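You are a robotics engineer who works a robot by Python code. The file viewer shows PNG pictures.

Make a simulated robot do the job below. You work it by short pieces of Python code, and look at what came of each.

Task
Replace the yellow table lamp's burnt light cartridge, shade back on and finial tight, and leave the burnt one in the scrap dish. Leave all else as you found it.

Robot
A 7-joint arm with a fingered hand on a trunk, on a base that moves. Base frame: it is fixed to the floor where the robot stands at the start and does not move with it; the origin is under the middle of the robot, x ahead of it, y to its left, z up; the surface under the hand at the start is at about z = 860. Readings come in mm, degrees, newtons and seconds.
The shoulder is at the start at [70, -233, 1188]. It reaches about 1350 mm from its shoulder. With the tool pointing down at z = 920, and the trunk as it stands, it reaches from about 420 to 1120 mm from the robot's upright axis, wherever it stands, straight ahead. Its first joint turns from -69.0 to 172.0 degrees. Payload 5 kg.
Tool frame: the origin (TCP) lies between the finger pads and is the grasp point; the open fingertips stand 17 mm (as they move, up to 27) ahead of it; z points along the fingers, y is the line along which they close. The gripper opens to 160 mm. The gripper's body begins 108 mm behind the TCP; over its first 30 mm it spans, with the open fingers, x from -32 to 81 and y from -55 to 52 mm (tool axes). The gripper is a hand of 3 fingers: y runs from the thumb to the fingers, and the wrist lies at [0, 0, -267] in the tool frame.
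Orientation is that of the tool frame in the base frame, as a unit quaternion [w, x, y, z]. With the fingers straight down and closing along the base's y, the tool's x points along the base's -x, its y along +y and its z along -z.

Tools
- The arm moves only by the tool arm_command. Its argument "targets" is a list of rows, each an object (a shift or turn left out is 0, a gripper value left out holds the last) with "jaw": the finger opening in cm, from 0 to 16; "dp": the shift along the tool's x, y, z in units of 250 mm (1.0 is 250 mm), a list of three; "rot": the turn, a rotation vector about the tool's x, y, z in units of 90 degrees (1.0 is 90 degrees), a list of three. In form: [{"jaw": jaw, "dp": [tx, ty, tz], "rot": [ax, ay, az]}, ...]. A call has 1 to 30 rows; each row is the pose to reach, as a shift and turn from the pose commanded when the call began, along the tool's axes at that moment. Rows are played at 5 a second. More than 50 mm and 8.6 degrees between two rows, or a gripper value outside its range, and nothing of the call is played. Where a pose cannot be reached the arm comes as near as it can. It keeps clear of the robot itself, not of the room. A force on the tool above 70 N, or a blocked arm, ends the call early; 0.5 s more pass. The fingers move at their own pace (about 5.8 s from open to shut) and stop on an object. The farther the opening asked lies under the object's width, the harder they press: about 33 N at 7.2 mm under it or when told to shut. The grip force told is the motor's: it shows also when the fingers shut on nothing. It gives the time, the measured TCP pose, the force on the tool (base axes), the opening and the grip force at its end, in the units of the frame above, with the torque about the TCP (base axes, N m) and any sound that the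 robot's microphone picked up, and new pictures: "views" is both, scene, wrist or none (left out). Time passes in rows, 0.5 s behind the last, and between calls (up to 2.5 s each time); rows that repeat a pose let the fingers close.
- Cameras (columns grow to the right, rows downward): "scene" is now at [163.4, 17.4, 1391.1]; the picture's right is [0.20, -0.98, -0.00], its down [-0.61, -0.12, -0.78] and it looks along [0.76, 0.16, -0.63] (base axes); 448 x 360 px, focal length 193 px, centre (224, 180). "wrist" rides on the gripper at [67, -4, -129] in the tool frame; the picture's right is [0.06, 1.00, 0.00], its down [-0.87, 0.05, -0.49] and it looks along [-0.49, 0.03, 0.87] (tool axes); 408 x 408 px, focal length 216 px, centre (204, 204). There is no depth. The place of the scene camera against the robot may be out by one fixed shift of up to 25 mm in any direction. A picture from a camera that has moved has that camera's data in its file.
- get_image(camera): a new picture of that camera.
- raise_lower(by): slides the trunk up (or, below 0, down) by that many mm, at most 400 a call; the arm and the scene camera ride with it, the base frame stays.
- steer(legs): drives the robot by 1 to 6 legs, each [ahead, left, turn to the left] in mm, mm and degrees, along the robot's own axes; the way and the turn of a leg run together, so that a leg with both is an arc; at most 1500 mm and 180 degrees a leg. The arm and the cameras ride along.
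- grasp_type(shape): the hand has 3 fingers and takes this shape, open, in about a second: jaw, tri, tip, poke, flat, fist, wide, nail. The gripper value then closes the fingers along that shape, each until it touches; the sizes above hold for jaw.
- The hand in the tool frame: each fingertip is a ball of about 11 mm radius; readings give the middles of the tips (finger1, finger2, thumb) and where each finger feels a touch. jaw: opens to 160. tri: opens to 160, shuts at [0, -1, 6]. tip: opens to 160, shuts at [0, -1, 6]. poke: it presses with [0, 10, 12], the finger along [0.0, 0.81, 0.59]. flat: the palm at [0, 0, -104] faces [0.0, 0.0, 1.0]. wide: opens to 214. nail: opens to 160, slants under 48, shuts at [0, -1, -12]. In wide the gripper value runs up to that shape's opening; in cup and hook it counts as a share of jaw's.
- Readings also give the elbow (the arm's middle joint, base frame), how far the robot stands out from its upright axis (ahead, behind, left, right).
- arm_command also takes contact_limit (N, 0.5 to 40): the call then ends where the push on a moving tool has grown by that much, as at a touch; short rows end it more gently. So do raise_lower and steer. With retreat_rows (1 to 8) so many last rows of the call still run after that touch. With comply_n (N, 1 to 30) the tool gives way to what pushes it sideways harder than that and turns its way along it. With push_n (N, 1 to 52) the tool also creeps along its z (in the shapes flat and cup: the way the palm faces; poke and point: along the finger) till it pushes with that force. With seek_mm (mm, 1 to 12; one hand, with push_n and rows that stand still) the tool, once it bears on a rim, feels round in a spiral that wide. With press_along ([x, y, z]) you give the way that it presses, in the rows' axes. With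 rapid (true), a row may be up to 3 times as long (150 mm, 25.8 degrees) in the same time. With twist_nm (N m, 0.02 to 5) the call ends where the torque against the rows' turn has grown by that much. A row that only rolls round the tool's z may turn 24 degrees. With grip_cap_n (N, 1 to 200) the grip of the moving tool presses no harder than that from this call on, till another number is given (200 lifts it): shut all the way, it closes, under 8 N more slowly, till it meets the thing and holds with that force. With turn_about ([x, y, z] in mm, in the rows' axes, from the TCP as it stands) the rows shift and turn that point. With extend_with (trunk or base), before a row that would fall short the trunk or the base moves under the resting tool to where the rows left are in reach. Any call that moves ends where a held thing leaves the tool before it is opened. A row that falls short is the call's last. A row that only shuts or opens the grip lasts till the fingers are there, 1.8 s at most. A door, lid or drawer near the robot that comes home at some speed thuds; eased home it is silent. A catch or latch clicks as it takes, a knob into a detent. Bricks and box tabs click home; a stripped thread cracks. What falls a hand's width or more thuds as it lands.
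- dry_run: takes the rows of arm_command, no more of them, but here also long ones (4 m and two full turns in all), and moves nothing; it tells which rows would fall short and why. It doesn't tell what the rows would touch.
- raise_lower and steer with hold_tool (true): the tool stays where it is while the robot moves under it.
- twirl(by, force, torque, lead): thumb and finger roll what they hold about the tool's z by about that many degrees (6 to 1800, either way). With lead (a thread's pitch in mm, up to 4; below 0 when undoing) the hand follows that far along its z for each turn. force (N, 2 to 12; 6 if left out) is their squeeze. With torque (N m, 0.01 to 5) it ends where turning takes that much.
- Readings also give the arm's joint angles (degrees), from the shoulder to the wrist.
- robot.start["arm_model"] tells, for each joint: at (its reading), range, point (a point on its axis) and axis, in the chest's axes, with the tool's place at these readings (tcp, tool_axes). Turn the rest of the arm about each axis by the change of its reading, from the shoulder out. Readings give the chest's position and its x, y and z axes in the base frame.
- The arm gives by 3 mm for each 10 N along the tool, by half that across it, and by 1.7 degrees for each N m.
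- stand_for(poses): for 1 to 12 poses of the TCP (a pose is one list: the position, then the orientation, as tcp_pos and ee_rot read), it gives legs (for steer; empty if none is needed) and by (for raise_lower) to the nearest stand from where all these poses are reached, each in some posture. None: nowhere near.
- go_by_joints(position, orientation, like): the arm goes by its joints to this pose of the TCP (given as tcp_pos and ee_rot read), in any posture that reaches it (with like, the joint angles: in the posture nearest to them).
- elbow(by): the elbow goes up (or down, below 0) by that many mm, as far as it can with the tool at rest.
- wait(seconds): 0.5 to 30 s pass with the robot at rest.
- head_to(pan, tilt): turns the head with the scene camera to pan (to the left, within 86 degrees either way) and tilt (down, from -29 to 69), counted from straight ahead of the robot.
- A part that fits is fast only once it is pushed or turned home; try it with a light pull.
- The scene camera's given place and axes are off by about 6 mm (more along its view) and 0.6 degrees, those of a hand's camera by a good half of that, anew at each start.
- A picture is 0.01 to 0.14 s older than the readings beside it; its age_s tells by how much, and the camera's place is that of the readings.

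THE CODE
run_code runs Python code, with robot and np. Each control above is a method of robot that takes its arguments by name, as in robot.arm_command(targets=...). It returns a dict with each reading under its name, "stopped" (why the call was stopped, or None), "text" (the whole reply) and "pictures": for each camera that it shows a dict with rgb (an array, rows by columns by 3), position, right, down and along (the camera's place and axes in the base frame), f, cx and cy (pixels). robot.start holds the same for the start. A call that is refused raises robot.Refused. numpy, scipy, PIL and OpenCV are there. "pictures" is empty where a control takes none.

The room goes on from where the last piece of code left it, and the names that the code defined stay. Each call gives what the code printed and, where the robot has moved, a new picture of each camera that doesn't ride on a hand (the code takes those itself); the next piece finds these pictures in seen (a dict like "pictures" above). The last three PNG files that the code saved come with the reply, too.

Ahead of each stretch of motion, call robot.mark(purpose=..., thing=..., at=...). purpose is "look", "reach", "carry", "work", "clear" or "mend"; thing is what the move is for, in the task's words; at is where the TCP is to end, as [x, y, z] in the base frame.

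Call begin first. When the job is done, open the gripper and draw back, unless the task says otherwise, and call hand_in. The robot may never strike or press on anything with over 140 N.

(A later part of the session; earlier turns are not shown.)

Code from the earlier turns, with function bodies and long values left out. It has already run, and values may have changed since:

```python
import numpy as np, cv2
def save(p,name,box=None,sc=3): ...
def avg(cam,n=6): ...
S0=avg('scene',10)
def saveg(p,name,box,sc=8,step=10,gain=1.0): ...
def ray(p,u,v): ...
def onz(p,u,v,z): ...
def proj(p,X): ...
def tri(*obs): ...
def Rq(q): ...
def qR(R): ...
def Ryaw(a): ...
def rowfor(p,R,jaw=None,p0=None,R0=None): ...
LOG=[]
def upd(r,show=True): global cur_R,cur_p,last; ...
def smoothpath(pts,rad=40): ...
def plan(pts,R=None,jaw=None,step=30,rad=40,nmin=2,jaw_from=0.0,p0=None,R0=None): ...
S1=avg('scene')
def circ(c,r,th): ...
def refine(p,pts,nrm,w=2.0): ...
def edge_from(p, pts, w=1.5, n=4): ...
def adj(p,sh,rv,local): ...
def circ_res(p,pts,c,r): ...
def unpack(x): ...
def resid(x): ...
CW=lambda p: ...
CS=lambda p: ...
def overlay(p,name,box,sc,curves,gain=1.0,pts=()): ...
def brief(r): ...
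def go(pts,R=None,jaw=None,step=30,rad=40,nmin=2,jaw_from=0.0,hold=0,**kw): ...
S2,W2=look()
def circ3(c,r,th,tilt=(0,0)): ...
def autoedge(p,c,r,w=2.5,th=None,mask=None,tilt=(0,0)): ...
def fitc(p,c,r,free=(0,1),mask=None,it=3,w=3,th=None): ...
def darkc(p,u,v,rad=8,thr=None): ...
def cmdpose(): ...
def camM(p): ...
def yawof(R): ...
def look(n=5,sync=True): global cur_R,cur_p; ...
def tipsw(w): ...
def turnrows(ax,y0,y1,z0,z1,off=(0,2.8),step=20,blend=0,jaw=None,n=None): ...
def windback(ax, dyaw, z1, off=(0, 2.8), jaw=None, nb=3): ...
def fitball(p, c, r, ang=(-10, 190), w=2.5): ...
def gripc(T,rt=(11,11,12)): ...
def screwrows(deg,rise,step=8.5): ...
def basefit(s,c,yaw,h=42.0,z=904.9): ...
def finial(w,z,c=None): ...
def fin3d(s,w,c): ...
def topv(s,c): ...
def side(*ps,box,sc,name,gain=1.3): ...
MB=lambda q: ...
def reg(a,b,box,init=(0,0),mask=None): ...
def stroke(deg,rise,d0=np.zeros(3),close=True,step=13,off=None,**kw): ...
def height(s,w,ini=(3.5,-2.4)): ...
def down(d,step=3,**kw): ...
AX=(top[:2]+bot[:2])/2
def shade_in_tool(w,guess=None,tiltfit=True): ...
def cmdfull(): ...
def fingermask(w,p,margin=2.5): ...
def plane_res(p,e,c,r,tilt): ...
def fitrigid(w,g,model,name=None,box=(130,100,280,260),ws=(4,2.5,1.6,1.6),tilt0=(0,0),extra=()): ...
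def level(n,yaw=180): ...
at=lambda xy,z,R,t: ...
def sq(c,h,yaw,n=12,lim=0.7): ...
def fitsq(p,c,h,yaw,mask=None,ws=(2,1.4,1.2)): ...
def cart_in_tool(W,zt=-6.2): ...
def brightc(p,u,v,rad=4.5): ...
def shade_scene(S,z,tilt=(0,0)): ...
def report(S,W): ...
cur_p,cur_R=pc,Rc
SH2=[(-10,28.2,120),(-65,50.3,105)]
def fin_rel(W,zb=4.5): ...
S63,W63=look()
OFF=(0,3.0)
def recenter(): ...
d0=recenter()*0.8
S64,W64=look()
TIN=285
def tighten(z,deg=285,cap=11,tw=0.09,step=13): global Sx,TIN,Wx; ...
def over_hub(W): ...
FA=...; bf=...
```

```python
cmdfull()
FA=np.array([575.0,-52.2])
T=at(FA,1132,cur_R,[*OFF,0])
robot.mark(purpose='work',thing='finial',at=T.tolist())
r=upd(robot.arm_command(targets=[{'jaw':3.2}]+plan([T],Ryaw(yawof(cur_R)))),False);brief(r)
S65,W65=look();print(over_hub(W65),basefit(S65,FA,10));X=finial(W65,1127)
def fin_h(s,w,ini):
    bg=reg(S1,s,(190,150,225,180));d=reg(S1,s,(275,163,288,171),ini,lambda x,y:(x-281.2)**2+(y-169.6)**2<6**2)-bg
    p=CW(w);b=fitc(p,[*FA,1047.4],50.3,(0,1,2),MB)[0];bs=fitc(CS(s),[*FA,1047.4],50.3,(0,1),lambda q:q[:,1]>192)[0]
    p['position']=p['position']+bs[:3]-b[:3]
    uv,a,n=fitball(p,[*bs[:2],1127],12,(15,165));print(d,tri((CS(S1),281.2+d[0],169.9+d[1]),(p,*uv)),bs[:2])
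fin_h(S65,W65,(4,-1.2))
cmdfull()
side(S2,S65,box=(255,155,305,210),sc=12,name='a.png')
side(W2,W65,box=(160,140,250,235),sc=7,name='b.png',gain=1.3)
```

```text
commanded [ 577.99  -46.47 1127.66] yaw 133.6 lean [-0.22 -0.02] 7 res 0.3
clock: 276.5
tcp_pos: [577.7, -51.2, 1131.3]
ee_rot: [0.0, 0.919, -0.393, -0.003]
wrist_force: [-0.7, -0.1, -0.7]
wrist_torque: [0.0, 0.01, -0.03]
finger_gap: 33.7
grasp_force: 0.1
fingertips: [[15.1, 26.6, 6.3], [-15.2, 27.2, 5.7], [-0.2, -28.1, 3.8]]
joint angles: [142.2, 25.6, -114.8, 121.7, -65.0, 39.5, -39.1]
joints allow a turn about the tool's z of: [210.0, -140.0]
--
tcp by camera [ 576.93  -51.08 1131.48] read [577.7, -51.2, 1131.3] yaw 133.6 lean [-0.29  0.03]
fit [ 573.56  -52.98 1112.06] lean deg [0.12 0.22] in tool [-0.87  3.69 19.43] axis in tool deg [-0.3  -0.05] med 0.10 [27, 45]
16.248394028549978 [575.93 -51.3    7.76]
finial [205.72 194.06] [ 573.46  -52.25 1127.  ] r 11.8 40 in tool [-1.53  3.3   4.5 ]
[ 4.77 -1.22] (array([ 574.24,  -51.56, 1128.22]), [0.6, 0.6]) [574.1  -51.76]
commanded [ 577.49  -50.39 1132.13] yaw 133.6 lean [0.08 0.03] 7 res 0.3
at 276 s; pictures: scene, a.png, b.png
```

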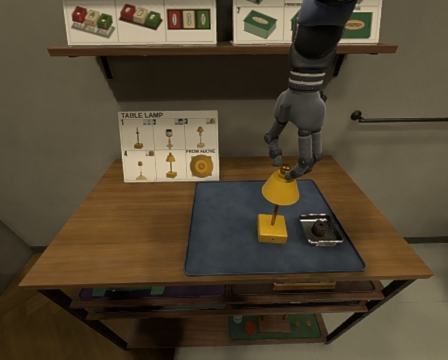

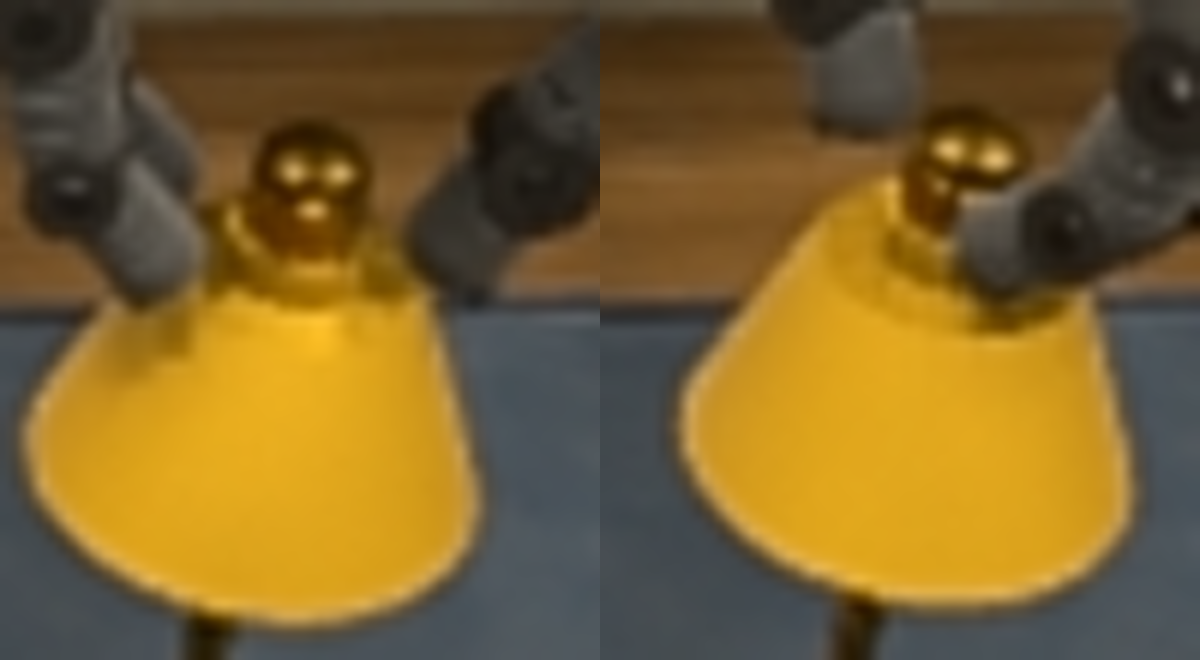

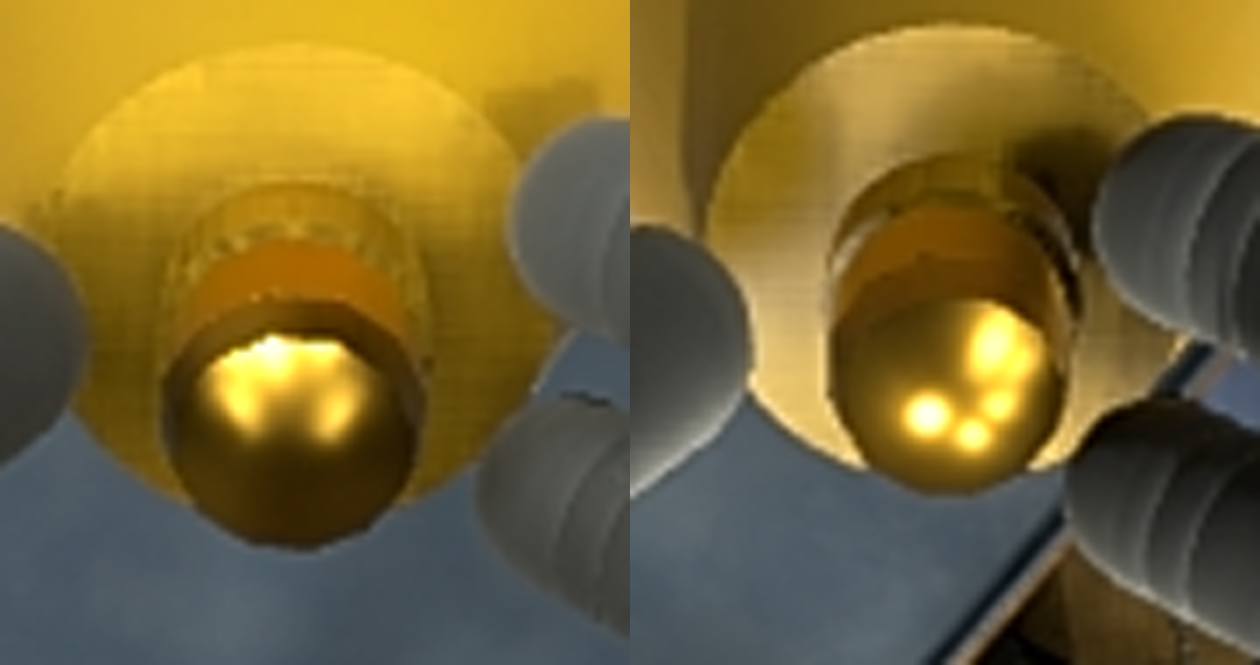

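```python
d0=np.array([-1.2,0.4,0])/250
r=upd(robot.arm_command(targets=[{'dp':d0.tolist()},{'dp':d0.tolist(),'jaw':0.3}]+[{'dp':d0.tolist()}]*2,grip_cap_n=18),False);brief(r)
S66,W66=look(3);gc=gripc(last['fingertips']);print(gc,basefit(S66,FA,10))
rows=[{},{}]+screwrows(24,0,3)
r=upd(robot.arm_command(targets=rows,turn_about=[0,3,0],push_n=4,twist_nm=0.17),False);brief(r)
S67,W67=look();print(gripc(last['fingertips']),basefit(S67,FA,10),over_hub(W67))
side(W66,W67,box=(140,90,270,235),sc=5,name='b.png',gain=1.3)
side(S66,S67,box=(245,150,310,255),sc=9,name='a.png')
```

```text
clock: 278.9
tcp_pos: [576.7, -51.1, 1130.9]
ee_rot: [0.001, 0.919, -0.393, -0.002]
wrist_force: [0.7, -0.3, -0.3]
mean force: [0.58, -0.36, 0.07]
wrist_torque: [-0.05, -0.03, 0.01]
finger_gap: 15.1
grasp_force: 18.1
fingertips: [[14.7, 14.8, 5.9], [-15.5, 16.0, 6.2], [0.1, -20.2, 4.1]]
touch: [[8.8, 10.6, 5.6], [-10.0, 9.7, 4.3], [-1.0, -9.6, 2.6]]
joint angles: [142.2, 25.6, -114.7, 121.8, -65.0, 39.5, -38.9]
joints allow a turn about the tool's z of: [210.0, -140.0]
--
tcp by camera [ 576.44  -50.76 1131.09] read [576.7, -51.1, 1130.9] yaw 133.6 lean [-0.37 -0.04]
[-0.96  1.39  9.62] [576.05 -51.76   7.72]
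clock: 280.5
tcp_pos: [577.0, -50.9, 1130.3]
ee_rot: [0.001, 0.9, -0.436, 0.0]
wrist_force: [-0.5, -0.5, 0.6]
wrist_torque: [-0.07, 0.0, 0.16]
finger_gap: 15.0
grasp_force: 18.0
fingertips: [[14.7, 14.8, 5.9], [-15.5, 16.0, 6.2], [-0.8, -18.2, 3.6]]
touch: [[8.7, 10.8, 10.6], [-9.6, 10.4, 4.9], [0.2, -9.4, 3.0]]
joint angles: [141.7, 25.8, -114.0, 122.0, -65.7, 38.9, -33.6]
joints allow a turn about the tool's z of: [200.0, -140.0]
stopped in row 6: the torque grew by the amount asked; the commanded pose is now the measured one
--
tcp by camera [ 577.11  -50.69 1129.62] read [577.0, -50.9, 1130.3] yaw 128.3 lean [ 0.02 -0.19]
fit [ 574.25  -52.06 1111.41] lean deg [0.04 0.3 ] in tool [-0.75  3.06 18.22] axis in tool deg [-0.05 -0.12] med 0.10 [24, 46]
[-0.91  2.61  8.81] [574.42 -51.12   5.93] 14.849749944258232
at 280 s; pictures: scene, b.png, a.png
```

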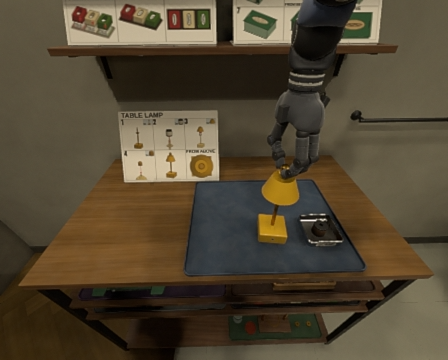

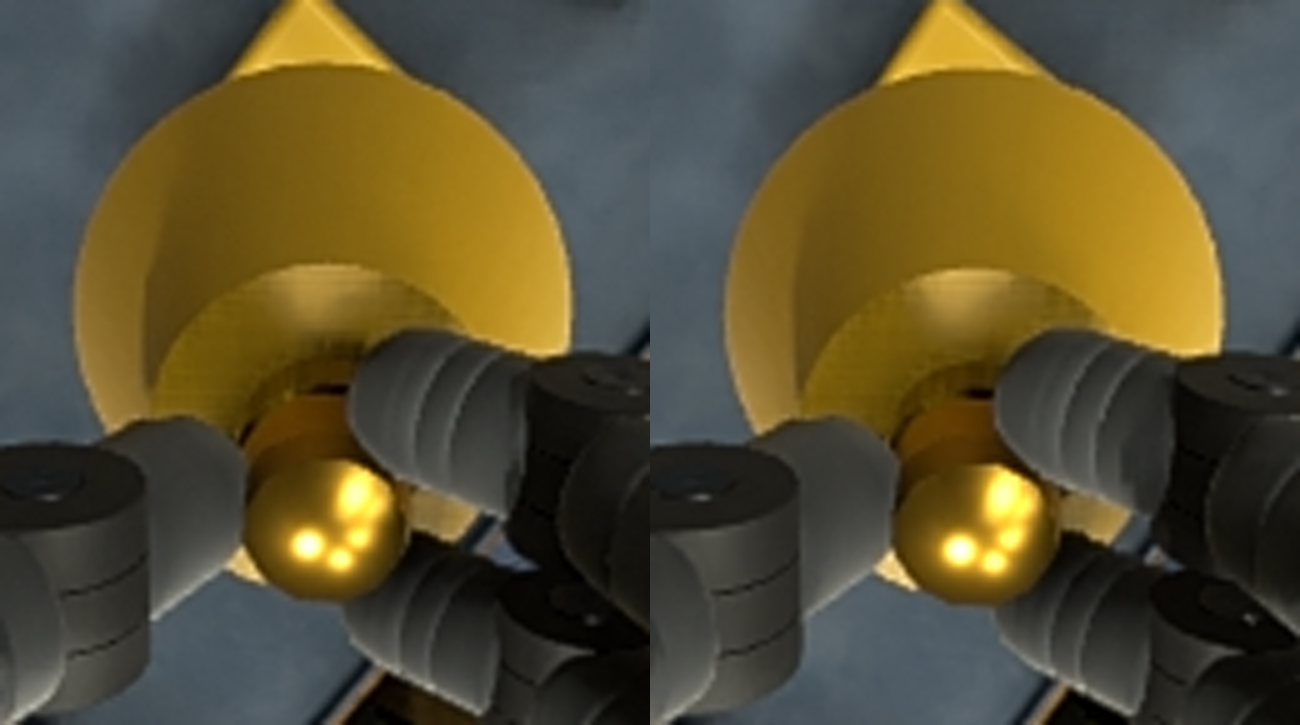

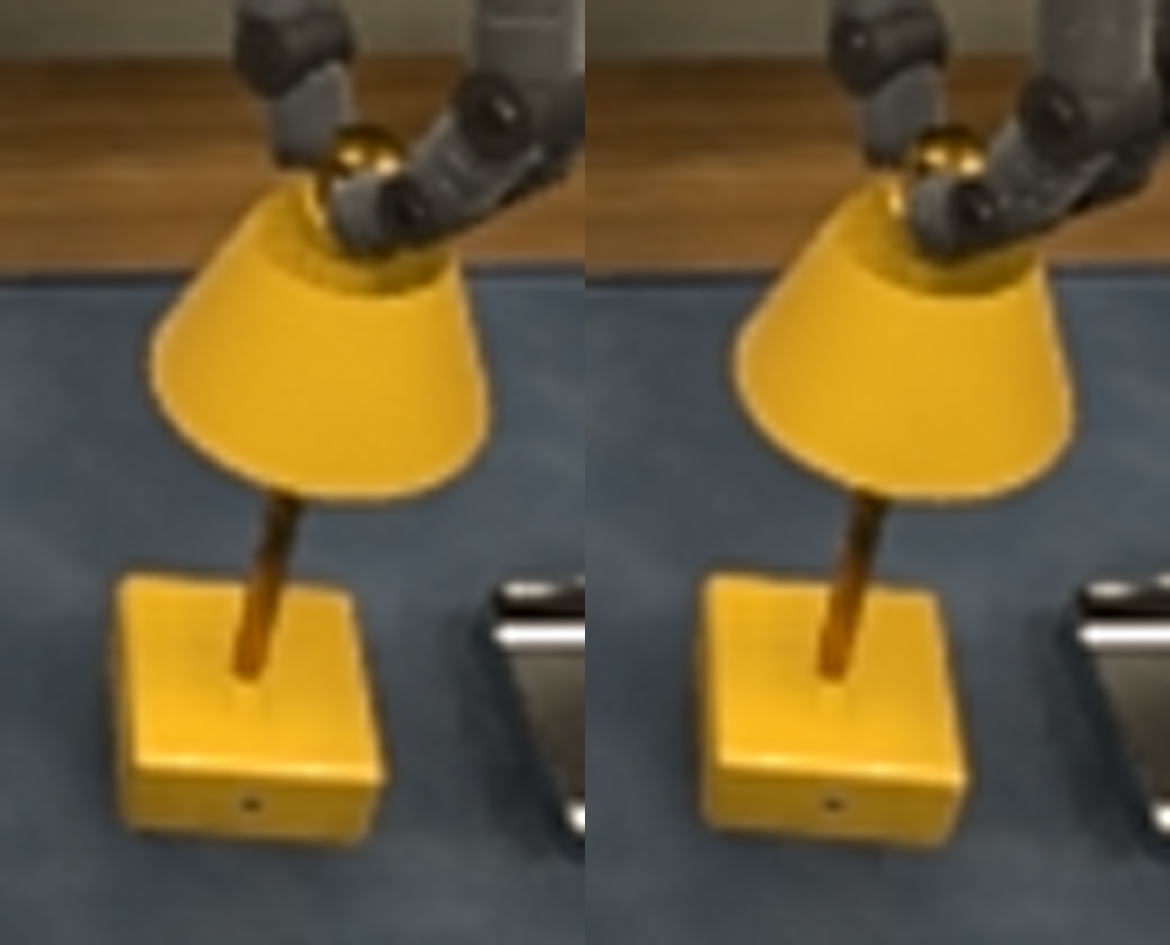

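```python
cmdfull()
robot.mark(purpose='clear',thing='finial',at=[610,-100,1260])
rows=[{'jaw':4.5}]+plan([cur_p+[0,0,75],[610,-100,1260]],cur_R,jaw=10,step=26,rad=45)
r=upd(robot.arm_command(targets=rows,grip_cap_n=200),False);brief(r)
S68,W68=look(8);print(basefit(S68,FA,10),'start',basefit(S0,[568,-39],11))
fitrigid(W68,W68['R'].inv().apply(np.array([574.2,-52,1112.5])-W68['tcp']),SH2)
print([l for r in LOG for l in r['text'].split('\n') if 'sound' in l or 'heard' in l])
side(S0,S68,box=(200,150,355,265),sc=4,name='a.png')
side(S1,S68,box=(250,155,305,212),sc=12,name='b.png')
save(W68,'c.png',None,2.5)
```

```text
commanded [ 576.98  -51.19 1129.09] yaw 128.0 lean [ 0.1  -0.02] 7 res 0.4
clock: 284.2
tcp_pos: [611.0, -101.8, 1262.1]
ee_rot: [0.0, 0.899, -0.438, -0.001]
wrist_force: [-0.3, 0.2, -0.8]
wrist_torque: [0.0, -0.02, -0.01]
finger_gap: 96.3
grasp_force: 0.1
fingertips: [[15.5, 59.9, 6.3], [-15.2, 60.2, 6.1], [0.1, -60.9, 3.5]]
joint angles: [151.3, 26.5, -118.5, 110.6, -74.6, 50.6, -51.1]
joints allow a turn about the tool's z of: [220.0, -130.0]
--
tcp by camera [ 610.58 -101.03 1262.59] read [611.0, -101.8, 1262.1] yaw 128.0 lean [-0.05  0.07]
[574.5  -50.78   6.06] start [568.83 -40.12  12.12]
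fit [ 573.28  -51.11 1113.04] lean deg [ 0.45 -0.18] in tool [-62.09  -1.36 149.64] axis in tool deg [ 0.34 -0.25] med 0.10 [48, 48]
[]
at 284 s; pictures: scene, a.png, b.png, c.png
```

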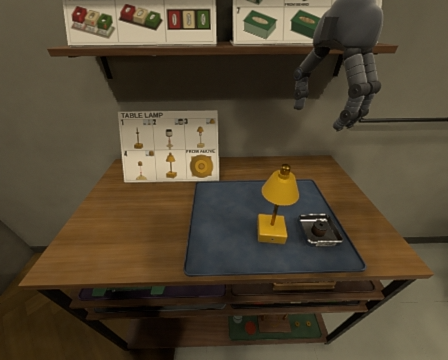

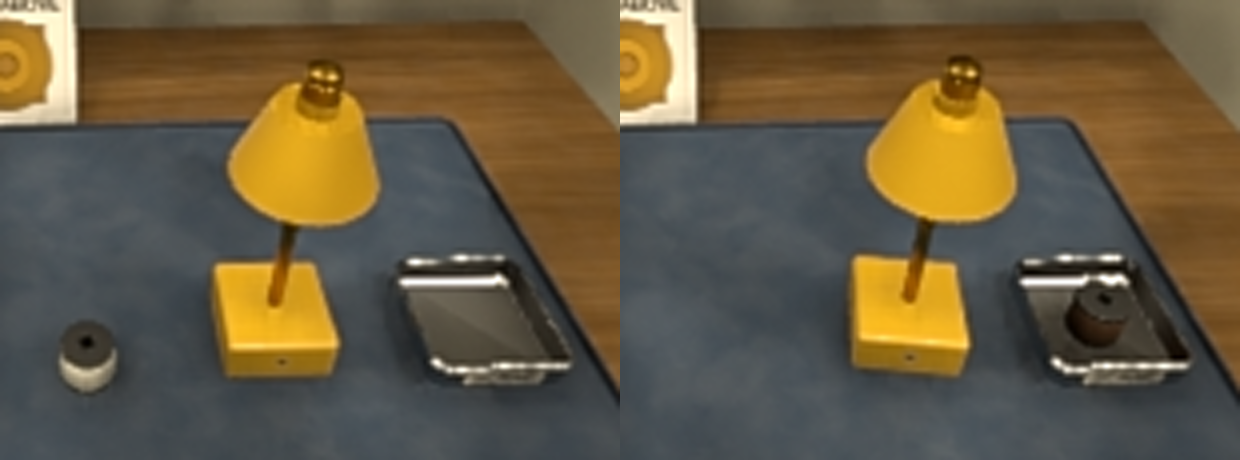

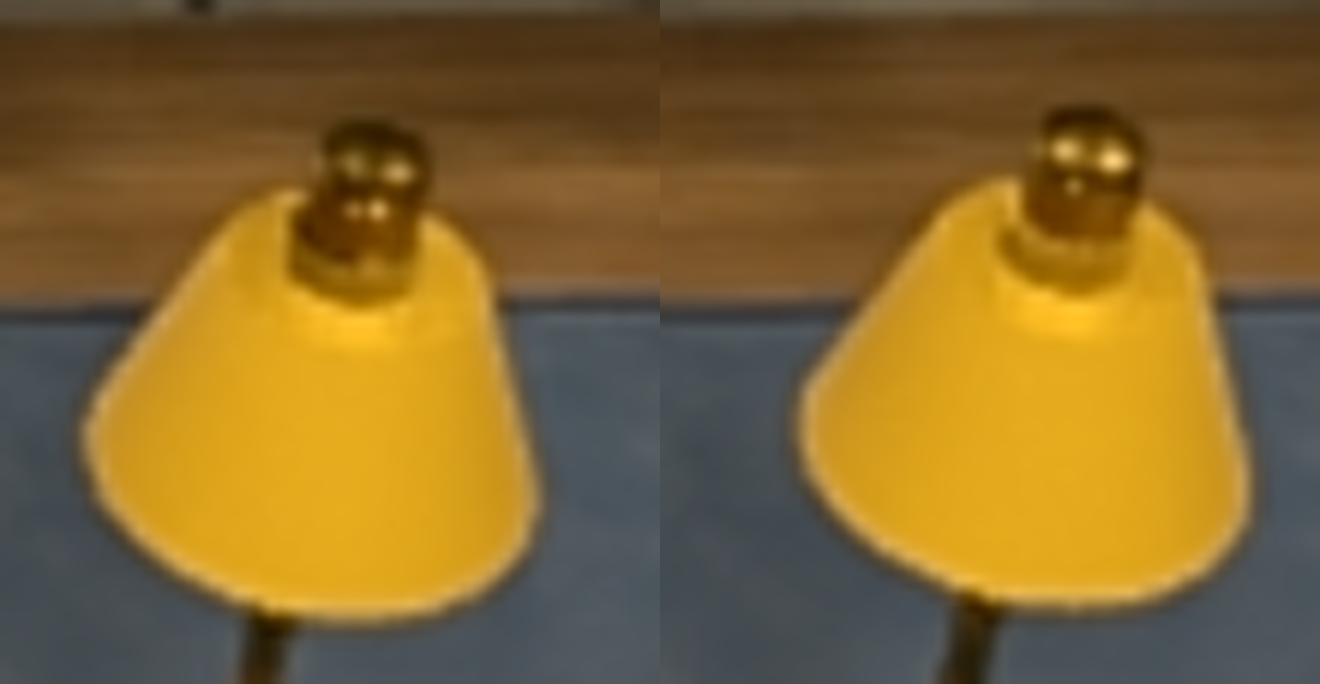

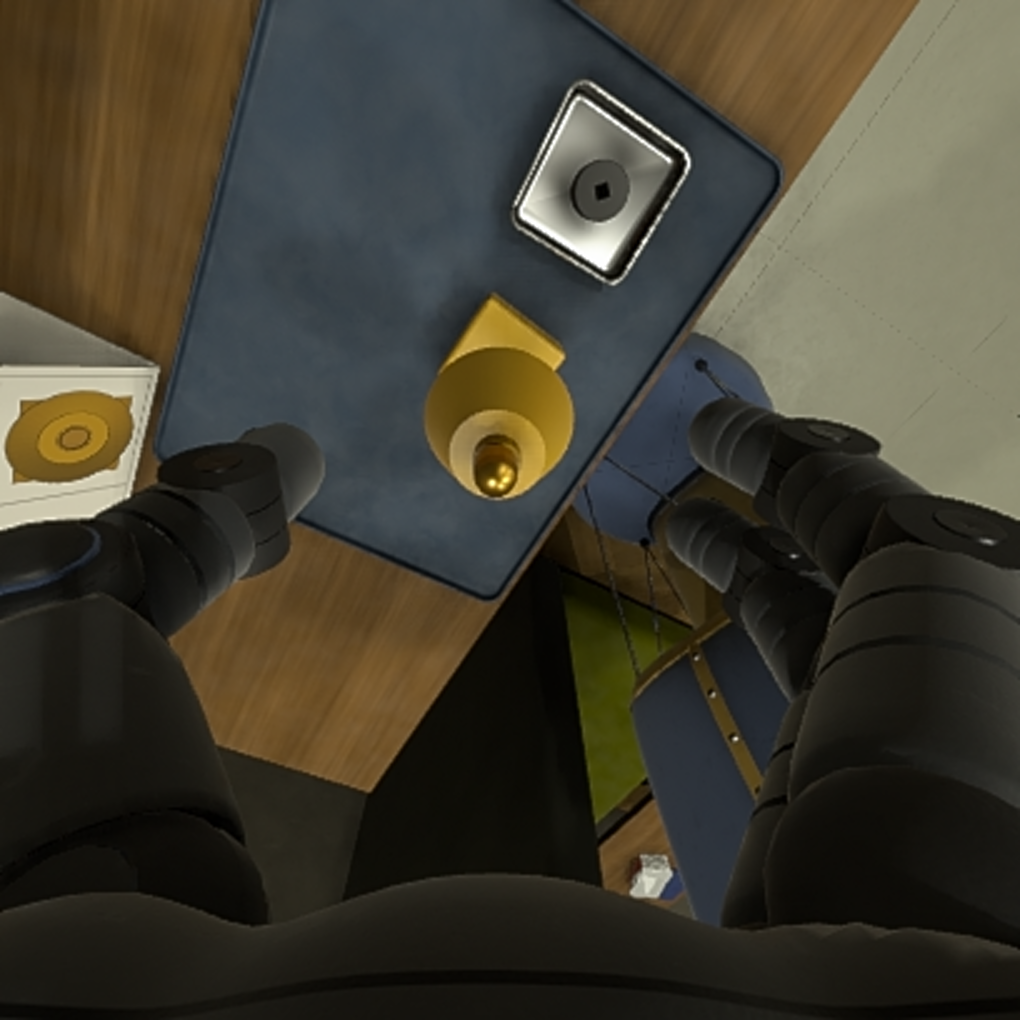

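Request:
hand_in()

```text
Handed in.
```

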